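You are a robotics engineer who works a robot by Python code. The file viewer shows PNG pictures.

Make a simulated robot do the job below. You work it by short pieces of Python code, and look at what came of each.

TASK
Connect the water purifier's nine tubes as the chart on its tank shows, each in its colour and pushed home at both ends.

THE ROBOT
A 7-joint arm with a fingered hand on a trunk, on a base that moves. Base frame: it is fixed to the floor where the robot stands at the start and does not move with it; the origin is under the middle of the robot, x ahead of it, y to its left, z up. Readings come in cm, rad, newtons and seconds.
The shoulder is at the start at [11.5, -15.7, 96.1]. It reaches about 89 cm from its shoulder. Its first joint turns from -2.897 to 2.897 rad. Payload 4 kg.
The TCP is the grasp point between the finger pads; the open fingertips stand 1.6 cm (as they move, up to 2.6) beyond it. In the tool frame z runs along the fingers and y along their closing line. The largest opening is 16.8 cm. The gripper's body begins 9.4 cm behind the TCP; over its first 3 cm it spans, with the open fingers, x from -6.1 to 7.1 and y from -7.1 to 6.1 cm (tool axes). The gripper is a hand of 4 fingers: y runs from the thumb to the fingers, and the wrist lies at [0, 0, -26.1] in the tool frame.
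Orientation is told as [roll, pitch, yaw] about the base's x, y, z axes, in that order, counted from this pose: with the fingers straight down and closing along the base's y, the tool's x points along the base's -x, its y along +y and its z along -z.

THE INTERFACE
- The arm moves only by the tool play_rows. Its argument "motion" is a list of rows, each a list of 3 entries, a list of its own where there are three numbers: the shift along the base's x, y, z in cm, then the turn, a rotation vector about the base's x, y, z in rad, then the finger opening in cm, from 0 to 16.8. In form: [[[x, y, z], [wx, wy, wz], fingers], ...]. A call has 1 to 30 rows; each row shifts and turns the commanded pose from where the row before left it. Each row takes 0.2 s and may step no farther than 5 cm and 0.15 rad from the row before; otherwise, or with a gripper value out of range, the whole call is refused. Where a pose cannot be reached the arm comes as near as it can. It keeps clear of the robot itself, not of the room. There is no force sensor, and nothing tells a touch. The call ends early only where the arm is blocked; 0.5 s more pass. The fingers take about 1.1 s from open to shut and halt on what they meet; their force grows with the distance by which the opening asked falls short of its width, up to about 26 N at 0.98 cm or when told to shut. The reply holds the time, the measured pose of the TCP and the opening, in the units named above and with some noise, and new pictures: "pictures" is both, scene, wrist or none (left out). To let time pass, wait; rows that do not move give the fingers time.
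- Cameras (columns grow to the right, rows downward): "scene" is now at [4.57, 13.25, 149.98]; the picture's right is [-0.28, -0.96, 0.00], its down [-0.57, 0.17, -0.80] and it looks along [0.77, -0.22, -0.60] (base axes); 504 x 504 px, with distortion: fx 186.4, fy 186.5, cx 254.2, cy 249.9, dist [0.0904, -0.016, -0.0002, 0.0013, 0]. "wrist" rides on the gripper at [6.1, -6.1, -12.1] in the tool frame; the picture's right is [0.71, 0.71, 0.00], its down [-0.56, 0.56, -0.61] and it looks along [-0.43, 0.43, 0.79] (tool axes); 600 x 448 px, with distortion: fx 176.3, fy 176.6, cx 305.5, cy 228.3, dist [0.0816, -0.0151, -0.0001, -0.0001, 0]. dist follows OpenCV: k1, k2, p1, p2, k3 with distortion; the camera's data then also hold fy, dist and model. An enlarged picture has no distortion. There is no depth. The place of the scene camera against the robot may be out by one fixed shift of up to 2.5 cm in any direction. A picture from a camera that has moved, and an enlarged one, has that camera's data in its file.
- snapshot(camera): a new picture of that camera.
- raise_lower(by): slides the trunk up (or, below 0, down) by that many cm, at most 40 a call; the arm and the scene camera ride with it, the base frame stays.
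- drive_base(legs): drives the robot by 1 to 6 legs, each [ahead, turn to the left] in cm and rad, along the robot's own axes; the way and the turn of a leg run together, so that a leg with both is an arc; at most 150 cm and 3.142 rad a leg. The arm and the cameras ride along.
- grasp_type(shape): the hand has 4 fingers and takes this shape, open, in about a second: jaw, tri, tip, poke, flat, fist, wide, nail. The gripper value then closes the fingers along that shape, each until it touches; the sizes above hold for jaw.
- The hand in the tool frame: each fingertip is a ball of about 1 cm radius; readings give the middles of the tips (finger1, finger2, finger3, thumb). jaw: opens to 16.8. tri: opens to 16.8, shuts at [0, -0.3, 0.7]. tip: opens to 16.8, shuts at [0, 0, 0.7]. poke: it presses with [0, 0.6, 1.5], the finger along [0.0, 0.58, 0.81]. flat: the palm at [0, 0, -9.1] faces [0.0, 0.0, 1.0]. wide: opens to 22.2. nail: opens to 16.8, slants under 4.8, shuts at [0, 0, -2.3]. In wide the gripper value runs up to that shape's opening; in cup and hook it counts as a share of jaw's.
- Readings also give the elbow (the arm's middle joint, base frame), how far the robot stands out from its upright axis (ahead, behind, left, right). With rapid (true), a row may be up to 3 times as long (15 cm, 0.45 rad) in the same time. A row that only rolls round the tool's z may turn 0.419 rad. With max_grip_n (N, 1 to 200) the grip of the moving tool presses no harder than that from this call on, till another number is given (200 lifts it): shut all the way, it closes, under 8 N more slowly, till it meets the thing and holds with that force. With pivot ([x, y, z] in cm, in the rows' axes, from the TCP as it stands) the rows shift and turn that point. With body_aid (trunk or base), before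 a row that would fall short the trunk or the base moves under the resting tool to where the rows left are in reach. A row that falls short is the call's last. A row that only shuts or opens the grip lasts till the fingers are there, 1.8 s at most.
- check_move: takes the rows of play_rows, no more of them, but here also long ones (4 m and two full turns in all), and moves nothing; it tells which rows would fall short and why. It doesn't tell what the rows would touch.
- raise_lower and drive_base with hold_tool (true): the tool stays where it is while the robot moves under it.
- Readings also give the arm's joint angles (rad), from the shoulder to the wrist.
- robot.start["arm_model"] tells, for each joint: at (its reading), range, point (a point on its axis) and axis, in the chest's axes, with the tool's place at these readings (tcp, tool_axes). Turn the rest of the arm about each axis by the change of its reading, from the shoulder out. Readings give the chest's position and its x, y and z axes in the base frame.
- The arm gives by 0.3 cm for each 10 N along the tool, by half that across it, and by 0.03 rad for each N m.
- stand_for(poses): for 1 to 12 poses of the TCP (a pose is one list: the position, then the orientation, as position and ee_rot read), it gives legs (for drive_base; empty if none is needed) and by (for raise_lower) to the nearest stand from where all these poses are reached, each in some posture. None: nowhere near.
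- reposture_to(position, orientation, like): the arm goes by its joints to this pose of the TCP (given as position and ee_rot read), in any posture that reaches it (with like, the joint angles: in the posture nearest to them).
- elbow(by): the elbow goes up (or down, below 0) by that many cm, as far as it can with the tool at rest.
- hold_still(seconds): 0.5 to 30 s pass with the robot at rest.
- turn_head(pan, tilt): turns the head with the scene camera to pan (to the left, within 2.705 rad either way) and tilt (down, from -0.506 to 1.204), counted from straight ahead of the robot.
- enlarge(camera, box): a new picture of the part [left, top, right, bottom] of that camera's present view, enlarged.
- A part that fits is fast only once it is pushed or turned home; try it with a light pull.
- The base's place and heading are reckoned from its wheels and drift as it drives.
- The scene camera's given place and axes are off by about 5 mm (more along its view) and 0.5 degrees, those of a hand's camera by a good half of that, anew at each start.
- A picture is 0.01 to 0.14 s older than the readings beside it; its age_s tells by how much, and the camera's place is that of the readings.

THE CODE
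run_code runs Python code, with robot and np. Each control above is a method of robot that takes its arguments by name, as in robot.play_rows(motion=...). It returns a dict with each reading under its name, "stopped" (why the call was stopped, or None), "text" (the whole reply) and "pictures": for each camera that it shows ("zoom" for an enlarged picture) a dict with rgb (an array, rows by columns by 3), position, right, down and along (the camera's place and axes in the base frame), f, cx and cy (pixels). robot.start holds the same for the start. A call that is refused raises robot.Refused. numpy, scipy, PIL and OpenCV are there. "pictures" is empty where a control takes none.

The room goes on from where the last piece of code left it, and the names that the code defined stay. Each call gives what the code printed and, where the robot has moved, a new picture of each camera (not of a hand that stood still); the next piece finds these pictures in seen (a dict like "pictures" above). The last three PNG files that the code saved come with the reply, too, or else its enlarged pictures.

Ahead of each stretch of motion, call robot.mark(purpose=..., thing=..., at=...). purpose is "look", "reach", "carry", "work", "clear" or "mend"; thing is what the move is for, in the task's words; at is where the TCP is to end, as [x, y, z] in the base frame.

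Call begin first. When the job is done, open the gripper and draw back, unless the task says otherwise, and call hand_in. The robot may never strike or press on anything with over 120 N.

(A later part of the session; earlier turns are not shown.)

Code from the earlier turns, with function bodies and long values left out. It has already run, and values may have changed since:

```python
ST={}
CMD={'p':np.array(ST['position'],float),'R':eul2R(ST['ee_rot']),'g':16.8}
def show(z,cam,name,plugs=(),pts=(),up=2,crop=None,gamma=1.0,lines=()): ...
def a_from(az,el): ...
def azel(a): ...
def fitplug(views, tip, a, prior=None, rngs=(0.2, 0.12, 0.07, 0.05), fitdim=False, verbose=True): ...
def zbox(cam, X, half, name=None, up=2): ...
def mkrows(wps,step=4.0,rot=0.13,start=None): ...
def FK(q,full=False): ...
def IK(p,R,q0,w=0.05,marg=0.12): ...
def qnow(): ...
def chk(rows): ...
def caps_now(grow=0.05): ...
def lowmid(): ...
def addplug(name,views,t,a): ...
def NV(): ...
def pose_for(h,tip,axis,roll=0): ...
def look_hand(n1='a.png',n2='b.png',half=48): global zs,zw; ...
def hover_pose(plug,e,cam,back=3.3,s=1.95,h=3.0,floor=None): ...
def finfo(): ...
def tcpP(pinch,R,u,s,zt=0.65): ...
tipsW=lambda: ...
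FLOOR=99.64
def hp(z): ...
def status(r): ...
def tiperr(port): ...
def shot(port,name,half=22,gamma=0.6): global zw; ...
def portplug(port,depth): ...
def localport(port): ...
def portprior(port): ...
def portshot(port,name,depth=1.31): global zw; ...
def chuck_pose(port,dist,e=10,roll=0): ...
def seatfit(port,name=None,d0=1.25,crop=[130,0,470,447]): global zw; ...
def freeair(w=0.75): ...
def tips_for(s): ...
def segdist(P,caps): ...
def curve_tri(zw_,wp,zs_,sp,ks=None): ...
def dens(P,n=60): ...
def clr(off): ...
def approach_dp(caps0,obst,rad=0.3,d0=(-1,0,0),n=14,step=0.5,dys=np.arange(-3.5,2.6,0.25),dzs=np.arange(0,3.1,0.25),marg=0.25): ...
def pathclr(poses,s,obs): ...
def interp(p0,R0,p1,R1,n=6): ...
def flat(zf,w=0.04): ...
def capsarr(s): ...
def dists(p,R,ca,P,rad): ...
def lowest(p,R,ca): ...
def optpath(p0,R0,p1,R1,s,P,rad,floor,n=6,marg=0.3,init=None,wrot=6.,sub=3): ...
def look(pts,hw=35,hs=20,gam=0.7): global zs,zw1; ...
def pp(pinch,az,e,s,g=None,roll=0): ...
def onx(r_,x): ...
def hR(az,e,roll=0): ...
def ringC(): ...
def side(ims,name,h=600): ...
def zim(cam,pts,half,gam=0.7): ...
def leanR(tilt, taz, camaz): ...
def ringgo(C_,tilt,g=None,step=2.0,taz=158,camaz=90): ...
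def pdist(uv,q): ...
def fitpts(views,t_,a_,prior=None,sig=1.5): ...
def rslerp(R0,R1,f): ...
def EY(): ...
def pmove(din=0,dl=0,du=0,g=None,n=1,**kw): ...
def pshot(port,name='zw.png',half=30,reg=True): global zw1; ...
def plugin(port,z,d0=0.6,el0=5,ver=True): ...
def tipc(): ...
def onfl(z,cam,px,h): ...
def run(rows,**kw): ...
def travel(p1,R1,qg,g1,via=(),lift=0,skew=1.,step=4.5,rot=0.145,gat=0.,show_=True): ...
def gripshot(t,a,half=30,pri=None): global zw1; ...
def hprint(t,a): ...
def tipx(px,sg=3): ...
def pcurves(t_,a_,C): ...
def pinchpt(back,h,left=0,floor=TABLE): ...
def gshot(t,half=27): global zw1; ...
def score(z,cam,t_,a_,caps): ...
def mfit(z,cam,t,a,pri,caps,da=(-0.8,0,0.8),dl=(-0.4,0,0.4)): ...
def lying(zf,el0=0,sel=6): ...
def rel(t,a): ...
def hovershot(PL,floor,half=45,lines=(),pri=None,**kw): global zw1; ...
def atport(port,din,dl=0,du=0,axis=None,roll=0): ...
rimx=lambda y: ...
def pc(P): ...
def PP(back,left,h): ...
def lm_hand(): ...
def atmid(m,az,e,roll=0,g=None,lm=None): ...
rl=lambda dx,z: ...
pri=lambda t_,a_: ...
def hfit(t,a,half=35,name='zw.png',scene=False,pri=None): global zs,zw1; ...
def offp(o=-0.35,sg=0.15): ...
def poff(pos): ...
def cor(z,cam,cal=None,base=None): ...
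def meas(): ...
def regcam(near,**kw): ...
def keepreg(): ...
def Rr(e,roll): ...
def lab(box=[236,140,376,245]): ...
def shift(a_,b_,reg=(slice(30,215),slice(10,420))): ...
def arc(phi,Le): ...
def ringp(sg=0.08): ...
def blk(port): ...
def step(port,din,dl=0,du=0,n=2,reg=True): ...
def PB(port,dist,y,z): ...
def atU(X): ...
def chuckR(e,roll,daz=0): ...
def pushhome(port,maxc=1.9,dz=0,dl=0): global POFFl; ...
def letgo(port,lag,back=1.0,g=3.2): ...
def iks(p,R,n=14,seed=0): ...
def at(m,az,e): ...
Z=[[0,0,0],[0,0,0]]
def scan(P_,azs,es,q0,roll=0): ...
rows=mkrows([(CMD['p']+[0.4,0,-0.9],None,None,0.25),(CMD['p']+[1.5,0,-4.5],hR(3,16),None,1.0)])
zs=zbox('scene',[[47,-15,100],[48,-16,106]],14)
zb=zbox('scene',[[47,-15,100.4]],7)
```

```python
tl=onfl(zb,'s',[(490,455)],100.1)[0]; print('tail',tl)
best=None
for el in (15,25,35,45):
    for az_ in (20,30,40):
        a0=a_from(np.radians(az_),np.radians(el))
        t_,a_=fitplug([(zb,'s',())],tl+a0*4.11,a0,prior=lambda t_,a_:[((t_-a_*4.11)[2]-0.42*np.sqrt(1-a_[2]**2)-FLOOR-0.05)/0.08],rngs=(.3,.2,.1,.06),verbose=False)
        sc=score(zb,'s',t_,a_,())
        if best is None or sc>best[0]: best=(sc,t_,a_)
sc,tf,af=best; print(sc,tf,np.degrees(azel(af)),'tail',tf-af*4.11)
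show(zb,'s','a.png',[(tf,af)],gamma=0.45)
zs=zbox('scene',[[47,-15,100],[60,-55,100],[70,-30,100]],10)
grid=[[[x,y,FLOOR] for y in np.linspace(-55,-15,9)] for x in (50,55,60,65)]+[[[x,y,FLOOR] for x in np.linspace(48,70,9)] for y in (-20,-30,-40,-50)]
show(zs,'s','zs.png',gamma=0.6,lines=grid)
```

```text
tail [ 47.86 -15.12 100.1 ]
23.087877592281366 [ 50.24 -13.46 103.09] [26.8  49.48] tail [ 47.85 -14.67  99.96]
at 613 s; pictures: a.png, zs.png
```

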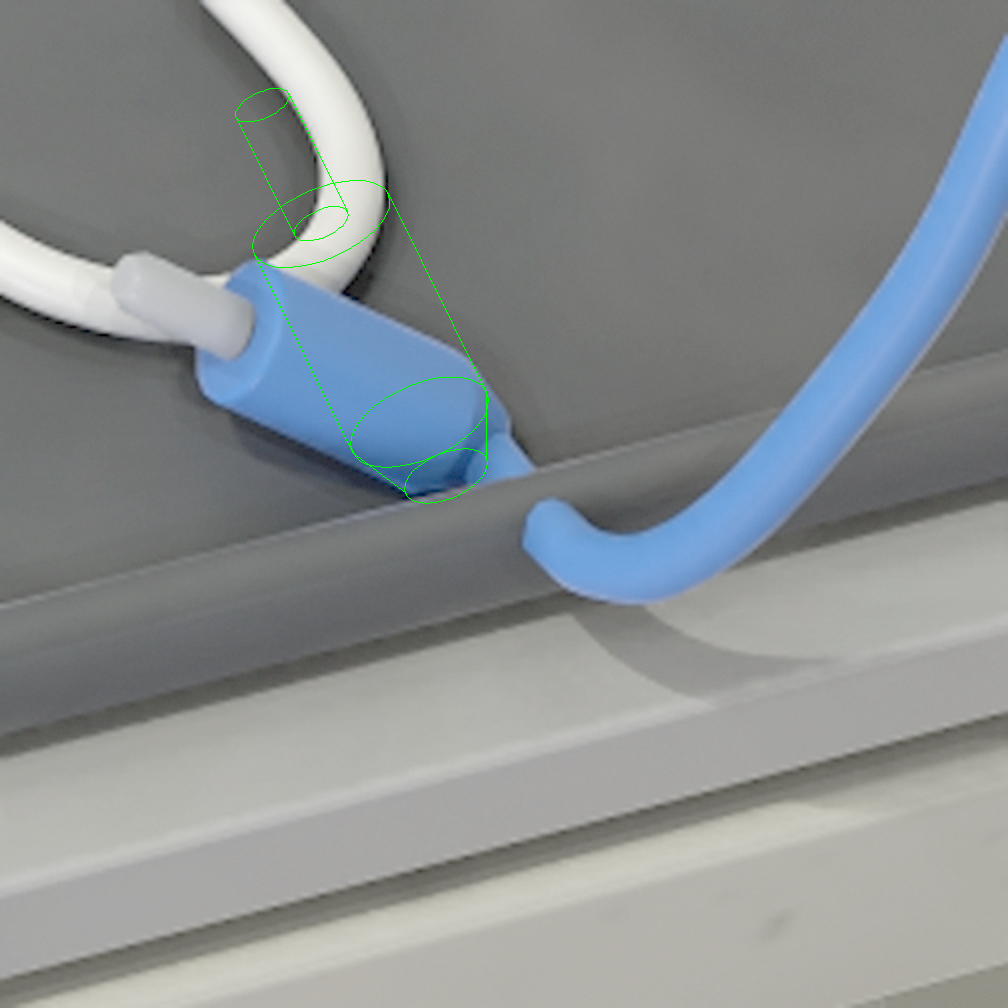

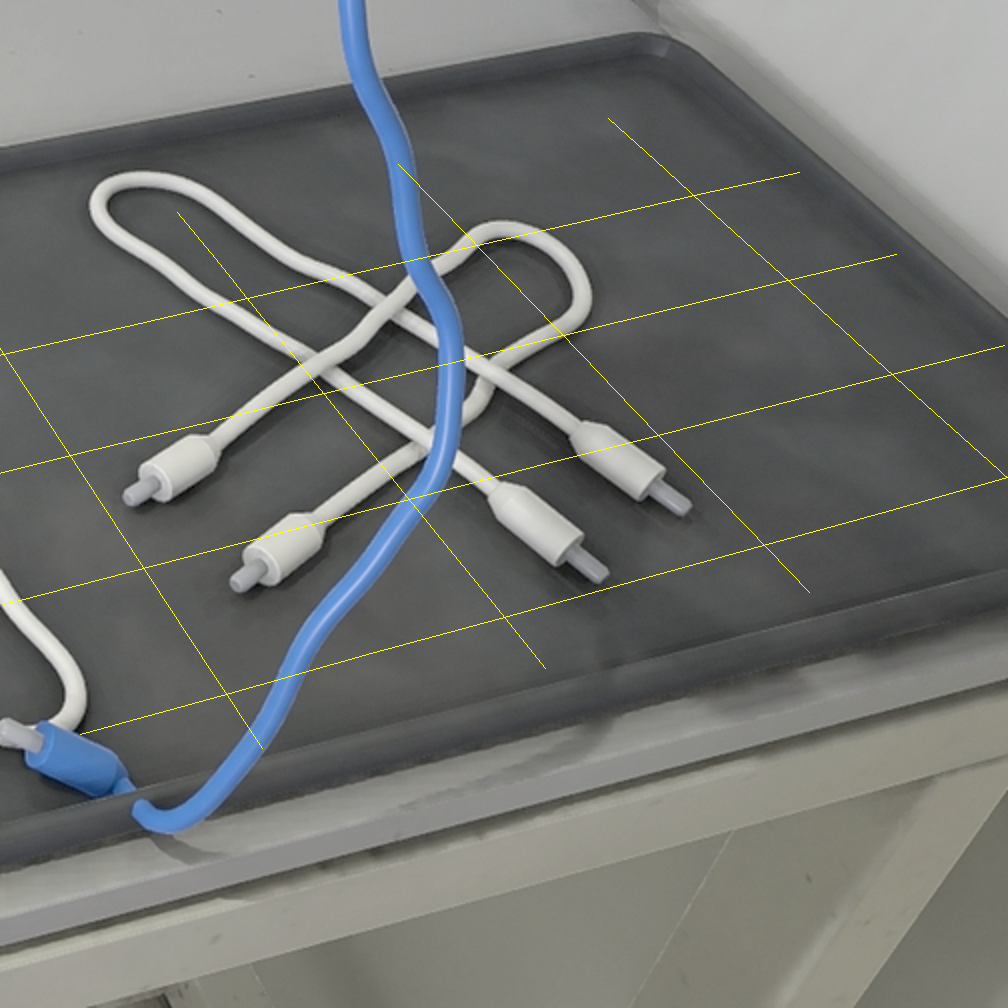

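```python
pts=[('side',(350,297)),('side',(440,342)),('side',(260,420)),('side',(380,478)),('pin',(180,272)),('pin',(160,330)),('front',(262,378)),('front',(283,320)),('cone',(495,390)),('tip',(135,292))]
a0=a_from(np.radians(57),np.radians(25)); 
tf,af=fitpts([(zb,'s',pts)],np.array([47.86,-15.0,100.1])+a0*4.11,a0,prior=lambda t_,a_:[((t_-a_*3.51)[2]-0.7*np.sqrt(1-a_[2]**2)-FLOOR-0.0)/0.1],sig=3)
tf,af=fitplug([(zb,'s',())],tf,af,prior=lambda t_,a_:[((t_-a_*3.51)[2]-0.7*np.sqrt(1-a_[2]**2)-FLOOR-0.0)/0.1],rngs=(.12,.07,.05))
print('tail',tf-af*4.11)
show(zb,'s','a.png',[(tf,af)],gamma=0.45)
print('white loop',onfl(zb,'s',[(30,272),(130,308),(230,300),(310,260),(352,190),(330,100),(240,10)],FLOOR+0.3).round(1).tolist())
```

```text
fit [ 49.57 -11.87 101.87] [65.8 27.4] res [-0.7  0.6 -0.9  0.5 -0.2  0.6 -0.2 -0.6 -0.2  0.7 -0.1] sd [0.08 0.06 0.13] [1.79 1.46]
fit tip [ 49.48 -11.78 102.09] az,el [65.3 28. ] n [90] med 0.62 sd [0.09 0.07 0.16] [0.34 0.33] {}
tail [ 47.97 -15.07 100.16]
white loop [[51.1, -11.8, 99.9], [50.4, -12.6, 99.9], [50.2, -13.6, 99.9], [50.4, -14.6, 99.9], [51.0, -15.4, 99.9], [52.0, -15.7, 99.9], [53.3, -15.3, 99.9]]
at 613 s; pictures: a.png
```

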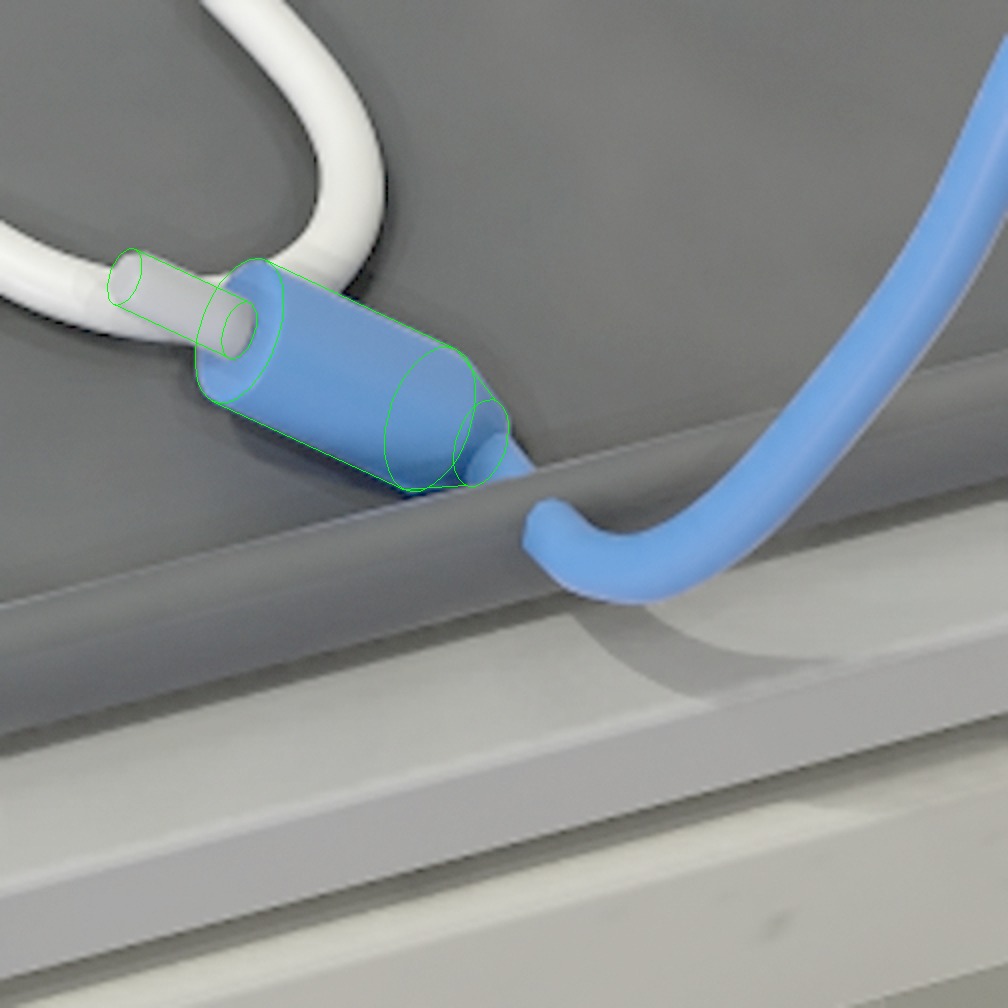

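```python
OFFS=np.array([-0.05,0.2,0.42])
pE,RE,_=atmid([52.5,-47.5,FLOOR+1.05],-28,46)
print([q.round(2).tolist() for q in iks(pE,RE)][:3])
w=[(np.array([54,-29,124.]),hR(-8,30),None),(np.array([53.3,-42,110.]),hR(-22,42),None),(pE+[0,0.5,2.5],RE,None),(pE,RE,None,1.3)]
rows=mkrows(w,step=3.5); r=chk(rows)
```

```text
[[1.53, -0.49, 0.05, 2.27, -0.38, 0.13, 1.98], [0.94, 0.52, 0.04, 2.3, -0.63, 0.24, 1.71]]
16 rows: every row is in reach
at 613 s; pictures: scene, wrist
```

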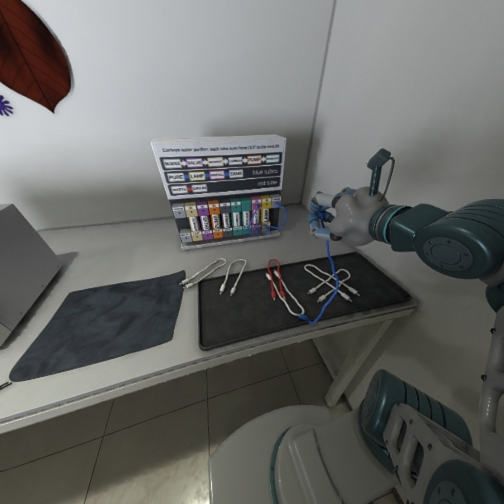

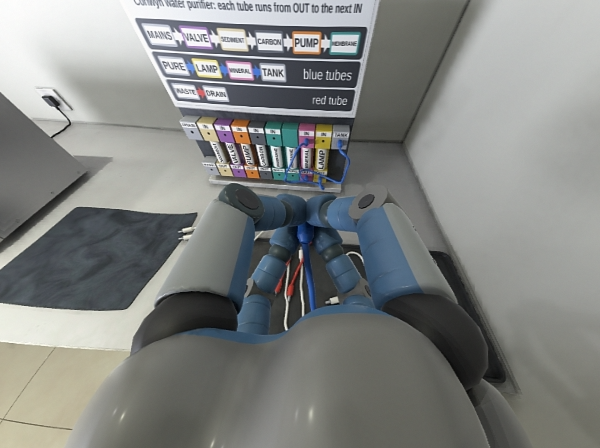

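```python
pE,RE,_=atmid([52.5,-47.5,FLOOR+1.3],-28,52)
w=[(np.array([54,-29,124.]),hR(-8,30),None),(np.array([53.3,-42,110.]),hR(-22,45),None),(pE+[0,0.5,2.5],RE,None),(pE,RE,None,1.3)]
rows=mkrows(w,step=3.5); r=chk(rows)
if 'every row' in r['text']:
    robot.mark(purpose='mend',thing='blue tube',at=pE.tolist())
    r=run(rows,max_grip_n=14); finfo()
    zs=zbox('scene',[[47,-15,100],[52,-47,100]],14); show(zs,'s','zs.png',gamma=0.6)
```

```text
16 rows: every row is in reach
t 616.4 stop None cmd [ 53.03 -48.   101.66] read-cmd [-0.03  0.26  0.3 ] g 1.98 q [ 1.33 -0.22  0.01  2.21 -0.4   0.34  1.97]
   err [0.01 0.38 0.5 ] [ 0.   -0.    0.01]
g 1.98 tips(u,w,z): cam side [ 0.71 -0.76  0.28] [0.8  0.77 0.08] far side [-1.11 -1.12  0.51] [-1.29  1.23  0.51] z world [102.37 101.06 100.97 102.59]
at 616 s; pictures: scene, wrist, zs.png
```

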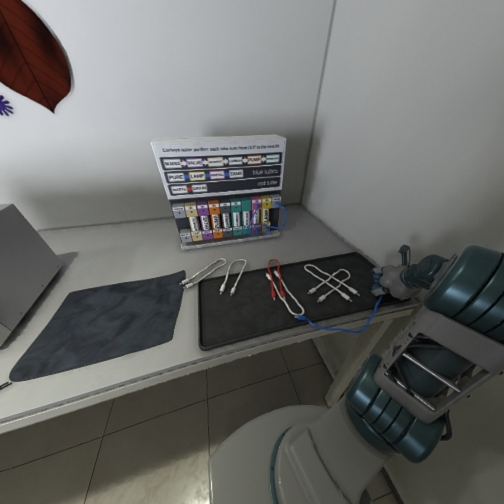

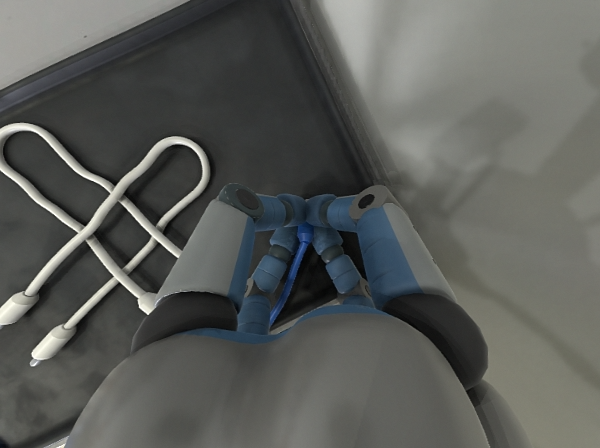

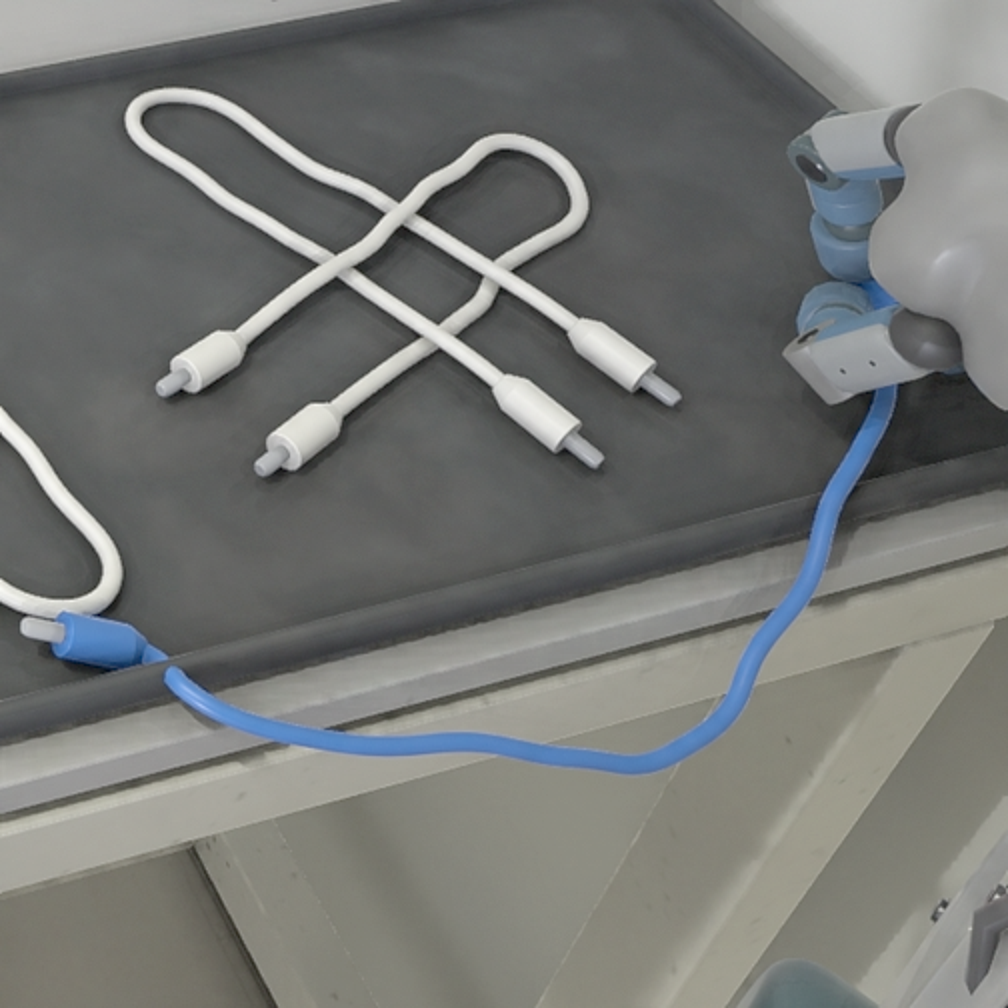

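```python
robot.mark(purpose='clear',thing='blue tube',at=(CMD['p']+[0,0,4]).tolist())
r=run([Z+[2.6],Z+[3.6]],max_grip_n=200,quiet=True)
r=run(mkrows([(CMD['p']+[-0.3,0.2,4.5],None,4.0)],step=2.3))
zs=zbox('scene',[[47,-15,100],[52,-47,100]],14); show(zs,'s','zs.png',gamma=0.6)
zb=zbox('scene',[[47.5,-14.5,100.4]],7); show(zb,'s','a.png',gamma=0.45)
```

```text
t 618.8 stop None cmd [ 52.73 -47.8  106.16] read-cmd [0.1  0.27 0.43] g 4.13 q [ 1.33 -0.21 -0.08  2.13 -0.44  0.49  2.04]
   err [0.21 0.22 0.4 ] [ 0. -0.  0.]
at 619 s; pictures: scene, wrist, zs.png, a.png
```

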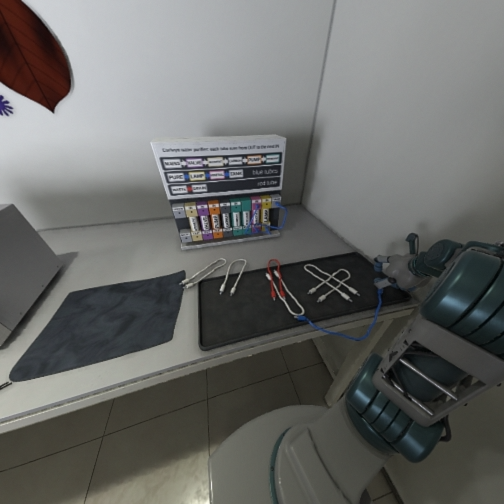

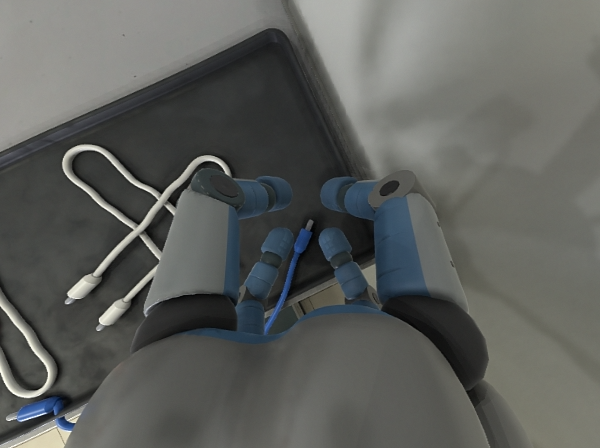

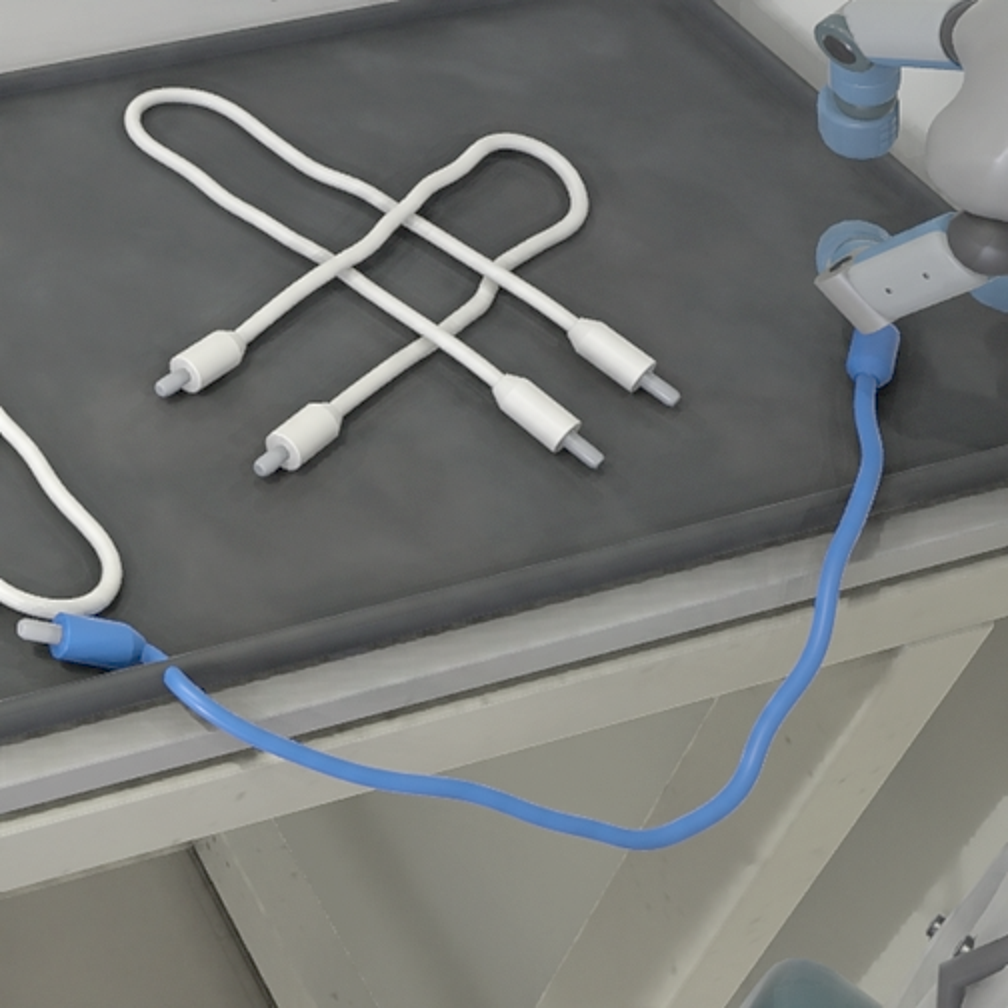

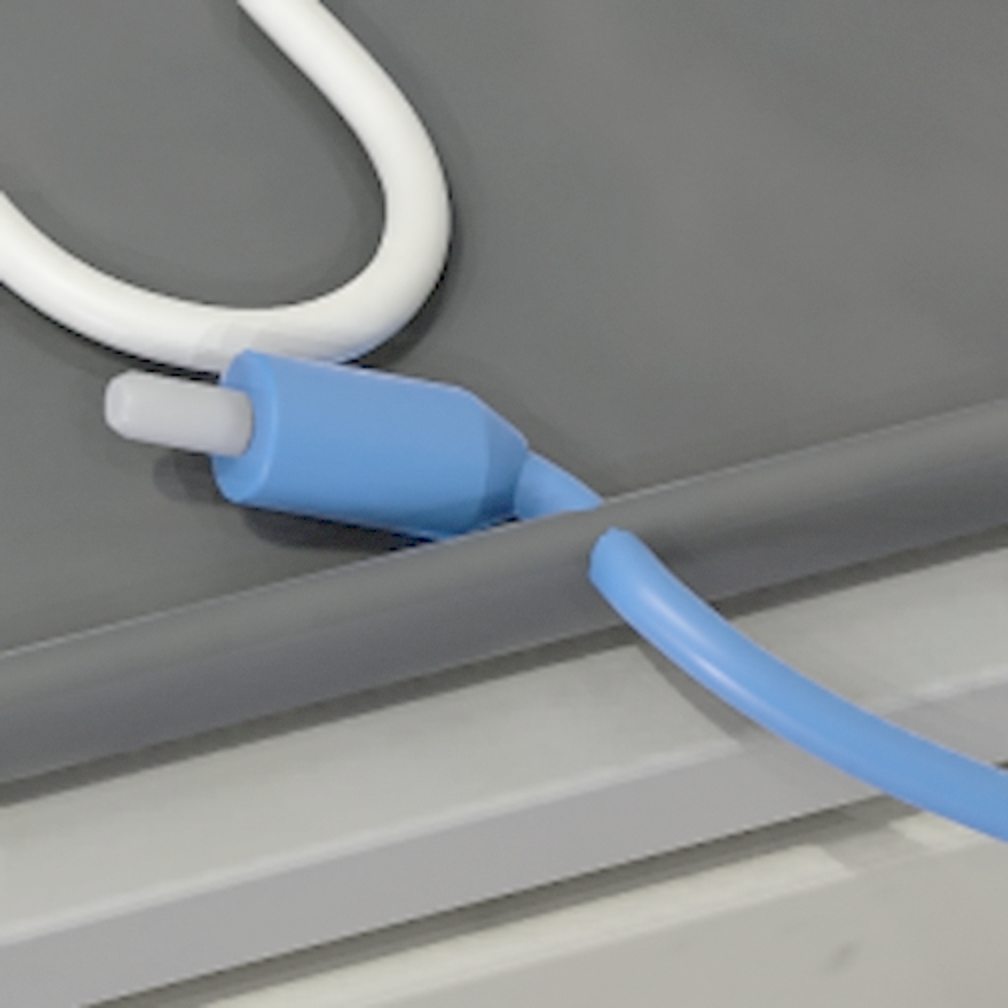

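```python
zw1=zbox('wrist',[[47.5,-14.5,100.6]],32)
pts=[('side',(330,366)),('side',(420,382)),('side',(300,514)),('side',(400,533)),('pin',(180,381)),('pin',(170,446)),('front',(270,400)),('front',(262,480)),('cone',(500,420)),('tip',(122,400))]
a0=a_from(np.radians(75),np.radians(20))
pri=lambda t_,a_:[((t_-a_*3.51)[2]-0.7*np.sqrt(1-a_[2]**2)-FLOOR-0.0)/0.15]
tf,af=fitpts([(zb,'s',pts)],np.array([47.9,-15.0,100.2])+a0*4.11,a0,prior=pri,sig=3)
tf,af=fitplug([(zb,'s',())],tf,af,prior=pri,rngs=(.12,.07,.05))
print('tail',tf-af*4.11)
show(zb,'s','a.png',[(tf,af)],gamma=0.45); show(zw1,'w','zw.png',[(tf,af)],gamma=0.45)
```

```text
fit [ 49.21 -10.94 101.32] [73.6 16.8] res [ 0.4  0.2 -0.4 -0.1 -1.1  0.7 -0.9  0.7  0.   0.2 -0. ] sd [0.12 0.09 0.19] [1.92 1.88]
fit tip [ 49.06 -10.86 101.59] az,el [74.1 17.5] n [92] med 0.48 sd [0.08 0.06 0.15] [0.29 0.34] {}
tail [ 47.98 -14.63 100.35]
at 619 s; pictures: a.png, zw.png
```

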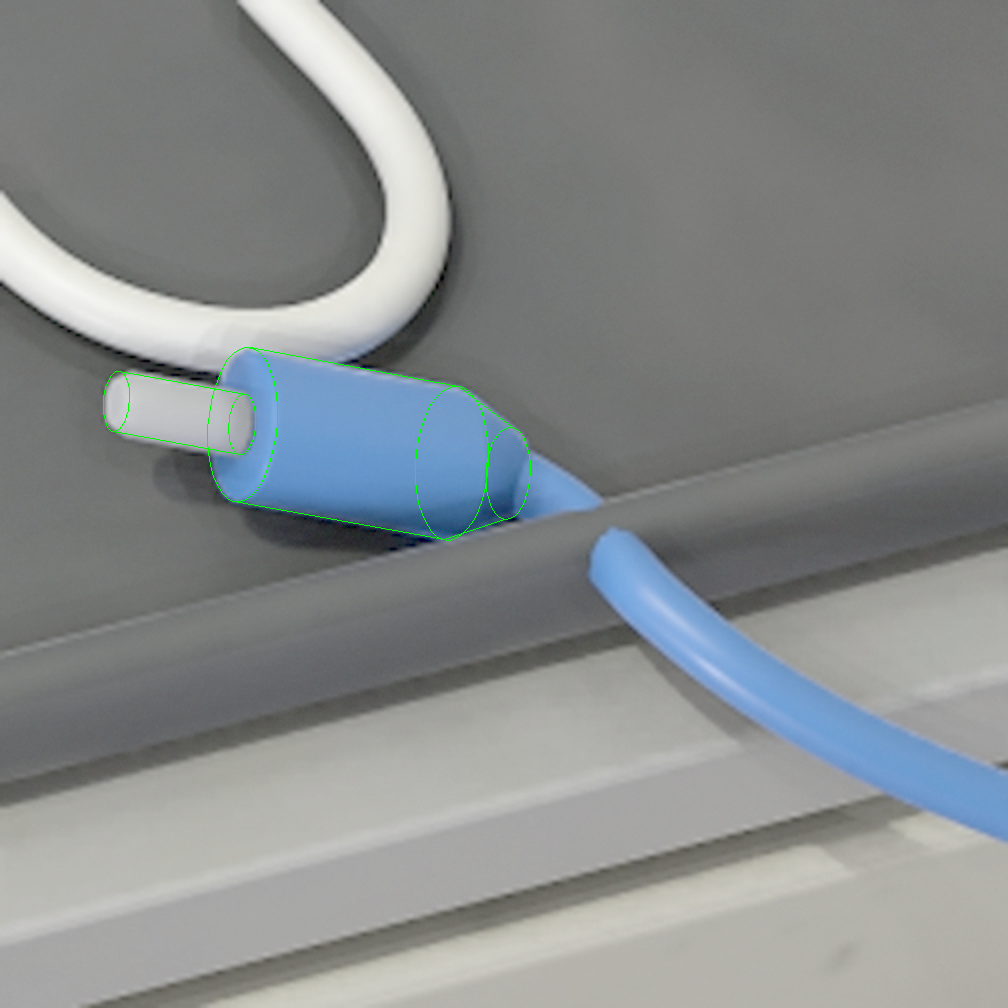

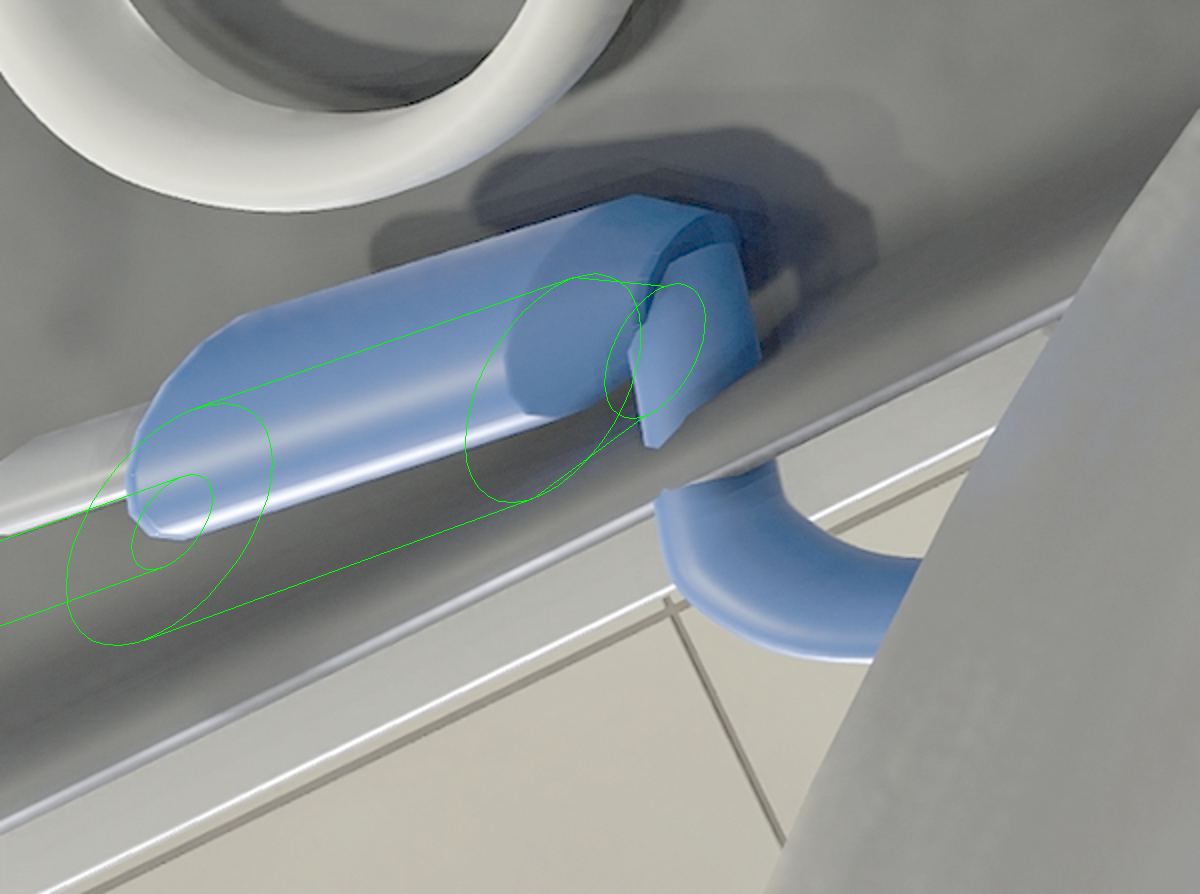

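```python
for az in (5,15,30,45,74):
    for e in (50,60,72,85):
        p_,R_,_=pp([49.4,-14.0,100.7],az,e,1.7)
        o=[]
        for q0 in ([1.4,-0.4,0,2.2,-0.5,0.5,2.0],[2.0,-1.4,-0.2,2.3,-0.5,0.4,2.0],[0.7,0.7,-0.3,2.4,-1.1,1.0,1.1]):
            q,er=IK(p_+OFFS,R_,q0)
            o.append(q.round(2).tolist() if er<0.1 else 'x%.1f'%er)
        print(az,e,o[0],o[2])
print(qnow())
```

```text
5 50 [2.3, -2.13, -0.13, 2.36, -0.17, 0.22, 2.19] [-0.36, 2.33, -0.14, 2.49, -1.05, 0.86, 1.1]
5 60 [2.04, -2.01, -0.17, 2.31, -0.07, 0.48, 2.29] [-0.46, 2.16, -0.19, 2.39, -0.86, 0.87, 1.25]
5 72 [1.64, -1.72, -0.25, 2.31, -0.0, 0.77, 2.35] [-0.47, 1.86, -0.24, 2.32, -0.56, 0.95, 1.35]
5 85 [1.24, -1.32, -0.28, 2.3, -0.0, 1.03, 2.34] [-0.32, 1.34, -0.29, 2.32, -0.16, 1.07, 1.39]
15 50 [2.31, -1.98, -0.07, 2.32, -0.39, 0.27, 1.98] [-0.27, 2.22, -0.07, 2.43, -1.09, 0.95, 1.01]
15 60 [2.0, -1.86, -0.17, 2.31, -0.23, 0.5, 2.11] [-0.4, 2.11, -0.13, 2.34, -0.91, 0.95, 1.13]
15 72 [1.63, -1.63, -0.25, 2.31, -0.11, 0.77, 2.18] [-0.4, 1.81, -0.23, 2.32, -0.61, 1.0, 1.2]
15 85 [1.24, -1.3, -0.28, 2.3, -0.03, 1.03, 2.18] [-0.31, 1.34, -0.29, 2.32, -0.18, 1.08, 1.22]
30 50 [2.14, -1.66, -0.05, 2.32, -0.62, 0.37, 1.73] [-0.2, 2.07, 0.03, 2.32, -1.14, 1.07, 0.92]
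30 60 [1.9, -1.6, -0.16, 2.31, -0.45, 0.56, 1.85] [-0.25, 1.95, -0.1, 2.32, -0.96, 1.06, 0.96]
30 72 [1.58, -1.47, -0.24, 2.31, -0.27, 0.8, 1.94] [-0.29, 1.72, -0.23, 2.32, -0.65, 1.08, 0.98]
30 85 [1.24, -1.28, -0.28, 2.3, -0.08, 1.03, 1.94] [-0.3, 1.33, -0.29, 2.32, -0.2, 1.1, 0.97]
45 50 [1.92, -1.33, -0.02, 2.31, -0.81, 0.52, 1.51] [-0.0, 1.78, 0.04, 2.31, -1.15, 1.18, 0.8]
45 60 [1.75, -1.33, -0.14, 2.31, -0.64, 0.66, 1.62] [-0.09, 1.73, -0.1, 2.31, -0.98, 1.17, 0.79]
45 72 [1.51, -1.3, -0.23, 2.31, -0.4, 0.85, 1.69] [-0.19, 1.59, -0.22, 2.32, -0.67, 1.15, 0.77]
45 85 [1.24, -1.25, -0.27, 2.3, -0.12, 1.05, 1.69] [-0.29, 1.32, -0.29, 2.32, -0.2, 1.13, 0.71]
74 50 [1.45, -0.7, 0.06, 2.27, -1.07, 0.86, 1.14] [0.35, 1.1, 0.04, 2.31, -1.14, 1.3, 0.64]
74 60 [1.38, -0.78, -0.09, 2.3, -0.89, 0.92, 1.18] [0.19, 1.21, -0.1, 2.31, -0.94, 1.3, 0.53]
74 72 [1.32, -0.97, -0.21, 2.3, -0.6, 0.99, 1.22] [-0.02, 1.28, -0.23, 2.32, -0.61, 1.27, 0.36]
74 85 [1.22, -1.21, -0.27, 2.3, -0.18, 1.08, 1.21] [-0.27, 1.28, -0.29, 2.32, -0.17, 1.17, 0.2]
[ 1.33 -0.21 -0.08  2.13 -0.44  0.49  2.04]
at 619 s; pictures: none, as the robot has not moved
```

```python
q=[2.0,-1.86,-0.17,2.31,-0.23,0.5,2.11]
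print(FK(q,True)[2].round(1)); print(ST['elbow'])
pH,RH,_=pp([48.0,-13.6,104.0],15,60,2.2)
rows=mkrows([(np.array([51.5,-32,108.]),hR(-8,57),None),(pH,RH,4.3)],step=4.0); r=chk(rows); print(r['text'][:700])
```

```text
[[ 20.    0.   94.7]
 [ 13.  -15.1 102.7]
 [ 13.  -15.1 110.7]
 [ 12.1 -14.9 137.1]
 [ 31.7 -17.8 128.8]
 [ 38.  -16.9 124.8]
 [ 41.4 -16.  118.8]]
[24.29, -17.75, 136.92]
9 rows: every row is in reach
every row is in reach
fingertips at the last pose, as now bent (base frame): [[52.1, -14.7, 106.1], [48.6, -15.7, 104.1], [47.5, -11.6, 104.1], [51.0, -10.6, 106.3]]
at 619 s; pictures: scene, wrist
```

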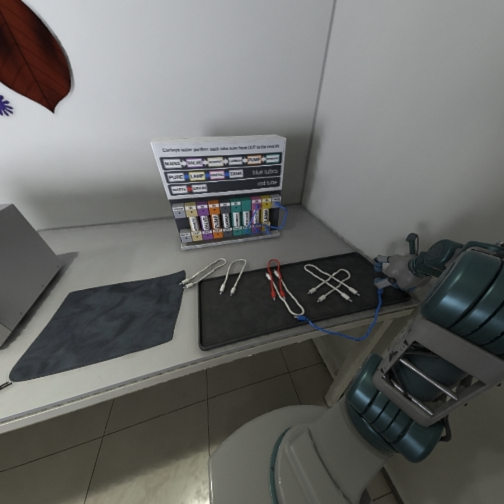

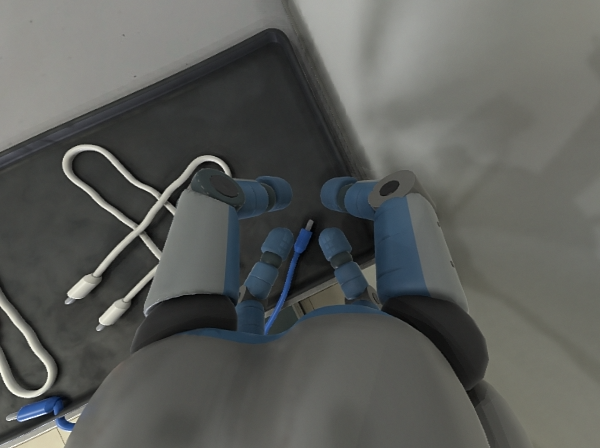

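```python
pH,RH,_=pp([47.5,-13.75,102.9],15,62,2.2)
rows=mkrows([(np.array([51.3,-32,108.5]),hR(-8,57),4.3),(pH+[0.3,-2,2],hR(13,61),None),(pH,RH,None,1.5)],step=4.0); r=chk(rows)
if 'every row' in r['text']:
    robot.mark(purpose='mend',thing='blue tube',at=pH.tolist())
    r=run(rows+[Z+[4.3]]); finfo(); print(lowmid(),tipsW())
    zw1=zbox('wrist',[tf,tf-af*4.1],45)
    t,a=fitplug([(zw1,'w',caps_now(0.05))],tf,af,prior=lambda t_,a_:np.r_[pri(t_,a_),(a_-af)/0.05],rngs=(.4,.3,.15,.07))
    show(zw1,'w','zw.png',[(t,a)],gamma=0.5)
```

```text
12 rows: every row is in reach
t 621.7 stop None cmd [ 49.13 -13.53 104.09] read-cmd [-0.1  -0.05  0.43] g 4.35 q [ 1.42 -1.26 -0.66  2.57 -0.28  0.76  2.17]
   err [0.07 0.   0.39] [ 0. -0.  0.]
g 4.35 tips(u,w,z): cam side [ 2.12 -2.21  0.68] [2.14 2.21 0.65] far side [-2.18 -2.27  0.66] [-2.17  2.23  0.66] z world [104.87 102.86 102.88 104.91]
[ 47.65 -13.96 102.87] [[ 51.9  -15.08 104.87]
 [ 48.23 -16.13 102.86]
 [ 47.07 -11.79 102.88]
 [ 50.74 -10.81 104.91]]
fit tip [ 48.62 -10.99  99.46] az,el [86.1  0.1] n [44] med 1.25 sd [0.03 0.01 0.15] [0.4  1.03] {}
at 622 s; pictures: scene, wrist, zw.png
```

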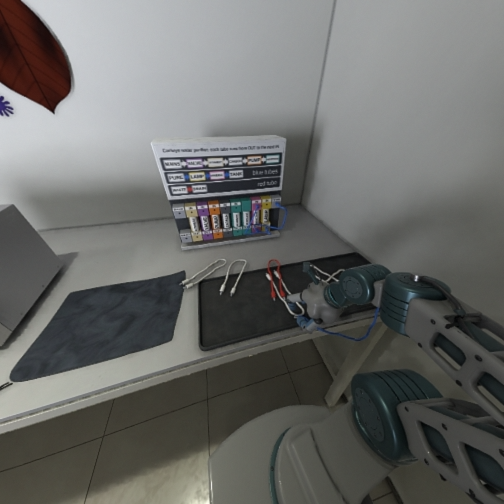

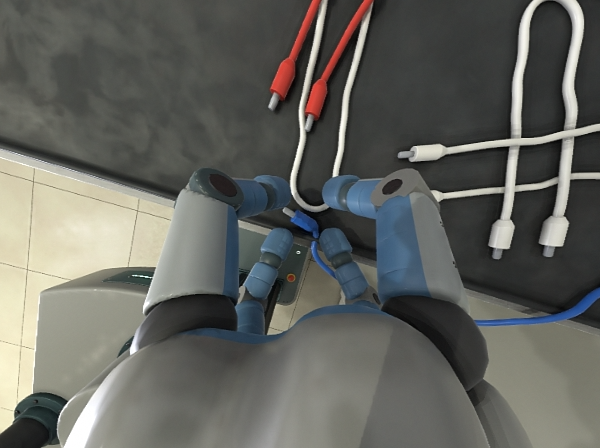

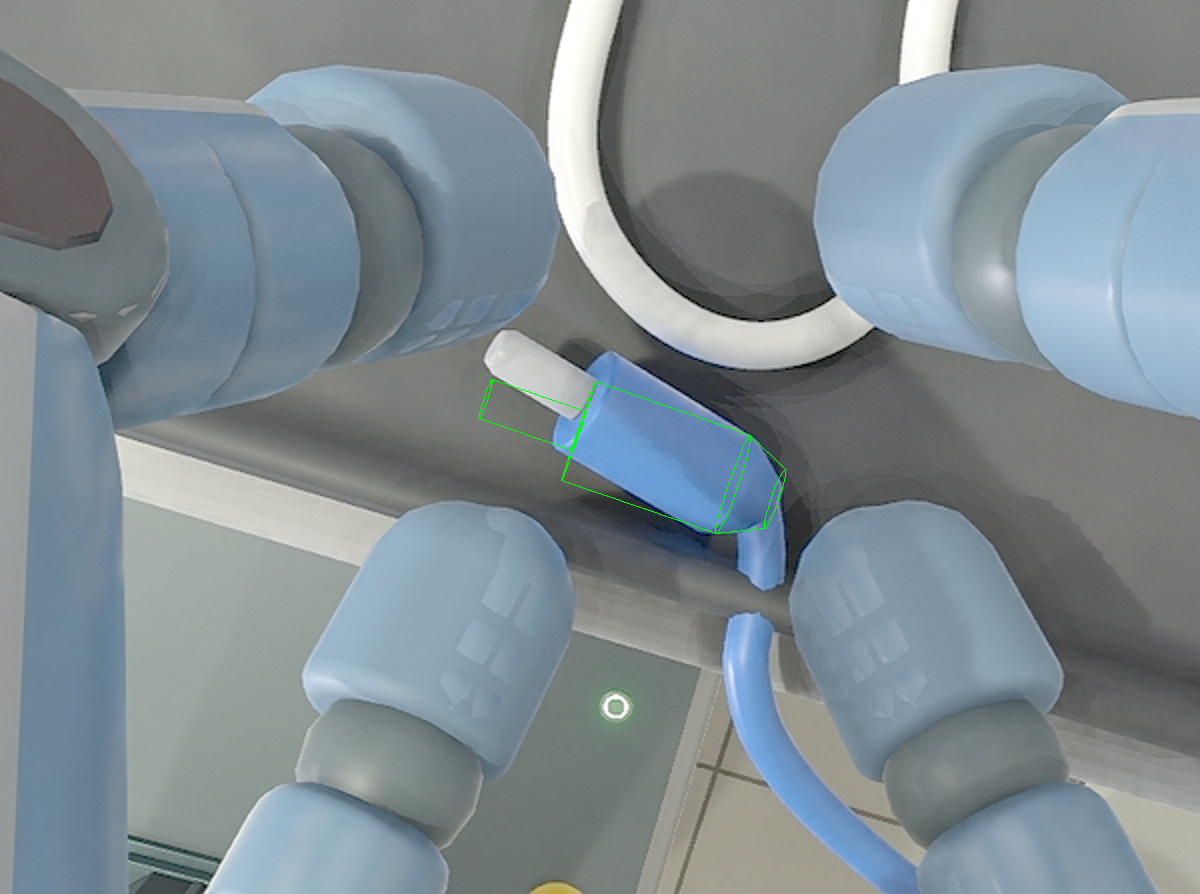

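```python
pts=[('side',(660,382)),('side',(730,425)),('side',(600,470)),('side',(690,518)),('pin',(560,357)),('pin',(530,395)),('front',(600,405)),('cone',(770,458)),('tip',(508,352))]
t,a=fitpts([(zw1,'w',pts)],tf,af,prior=lambda t_,a_:[((t_-a_*3.51)[2]-0.7*np.sqrt(1-a_[2]**2)-FLOOR)/0.1,(a_[2]-af[2])/0.05],sig=2)
t,a=fitplug([(zw1,'w',caps_now(0.05))],t,a,prior=lambda t_,a_:[((t_-a_*3.51)[2]-0.7*np.sqrt(1-a_[2]**2)-FLOOR)/0.1,(a_[2]-af[2])/0.05],rngs=(.1,.06))
print('tail',t-a*4.11); PL=(t,a)
print('loop',onfl(zw1,'w',[(578,150),(600,250),(670,325),(755,345),(840,322)],FLOOR+0.3).round(2).tolist())
print('rim top',onfl(zw1,'w',[(130,455),(350,515),(600,575),(760,605),(1150,700)],100.8).round(2).tolist())
print('ramp foot',onfl(zw1,'w',[(200,410),(500,480),(1150,640)],FLOOR).round(2).tolist())
show(zw1,'w','zw.png',[(t,a)],gamma=0.5)
```

```text
fit [ 49.45 -11.16 100.96] [73.1 13.7] res [ 1.2  1.5 -1.  -2.5 -0.9  0.9 -2.2  0.9  2.6 -1.9 -1.3] sd [0.03 0.02 0.15] [0.55 2.1 ]
fit tip [ 49.51 -11.13 101.45] az,el [72.2 18.1] n [84] med 0.37 sd [0.01 0.01 0.06] [0.21 0.53] {}
tail [ 48.32 -14.85 100.17]
loop [[52.06, -11.4, 99.94], [50.93, -11.98, 99.94], [50.24, -13.1, 99.94], [50.28, -14.23, 99.94], [50.86, -15.21, 99.94]]
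rim top [[46.93, -6.99, 100.8], [46.92, -9.82, 100.8], [47.0, -13.07, 100.8], [47.16, -15.13, 100.8], [47.28, -20.33, 100.8]]
ramp foot [[47.5, -7.38, 99.64], [47.64, -11.45, 99.64], [47.84, -20.53, 99.64]]
at 622 s; pictures: zw.png
```

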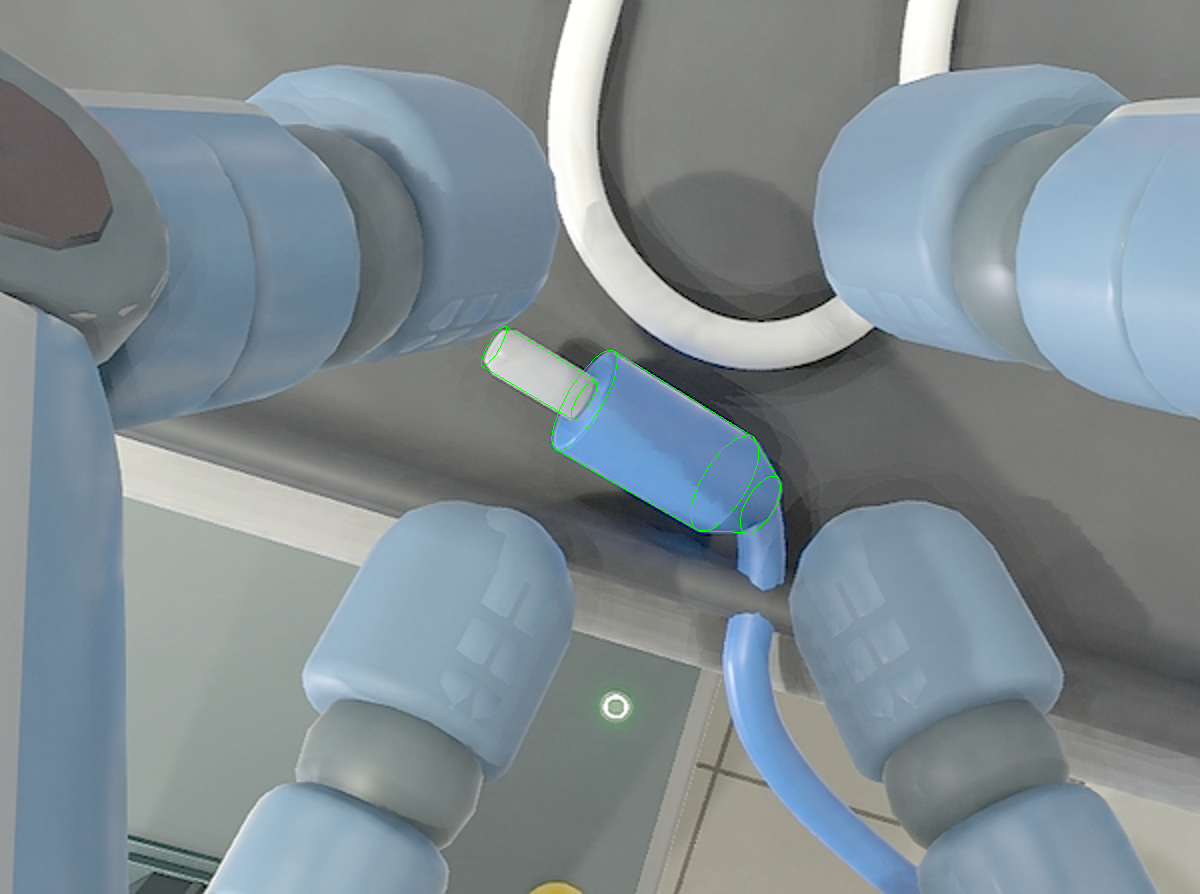

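```python
OFFS=meas()[0]-CMD['p']; L15=np.array([-np.sin(np.radians(15)),np.cos(np.radians(15)),0])
def lw(left,s,e=62): return pp(np.array(left)-L15*s,15,e,s)+(0.45,)
w=[lw([47.35,-11.85,101.8],2.2),lw([48.2,-12.4,101.2],2.1),lw([49.15,-12.95,100.62],1.8)]
rows=mkrows(w,step=0.5); r=chk(rows)
if 'every row' in r['text']:
    r=run(rows+[Z+[rows[-1][2]]]); finfo(); print(tipsW())
    zw1=zbox('wrist',[lowmid()],42); show(zw1,'w','zw.png',gamma=0.5)
    zs=zbox('scene',[lowmid()],13); show(zs,'s','zs.png',gamma=0.5)
```

```text
9 rows: every row is in reach
t 624.2 stop None cmd [ 50.78 -14.36 101.65] read-cmd [-0.    0.21  0.58] g 3.08 q [ 1.58 -1.45 -0.42  2.51 -0.23  0.59  2.13]
   err [-0.05  0.23  0.53] [0.   0.   0.01]
g 3.08 tips(u,w,z): cam side [ 1.77 -1.75  0.71] [1.77 1.76 0.76] far side [-1.82 -1.71  0.7 ] [-1.67  1.68  0.58] z world [102.39 100.7  100.9  102.36]
[[ 53.03 -15.31 102.39]
 [ 49.95 -16.11 100.7 ]
 [ 49.13 -12.82 100.9 ]
 [ 52.13 -11.92 102.36]]
at 624 s; pictures: scene, wrist, zw.png, zs.png
```

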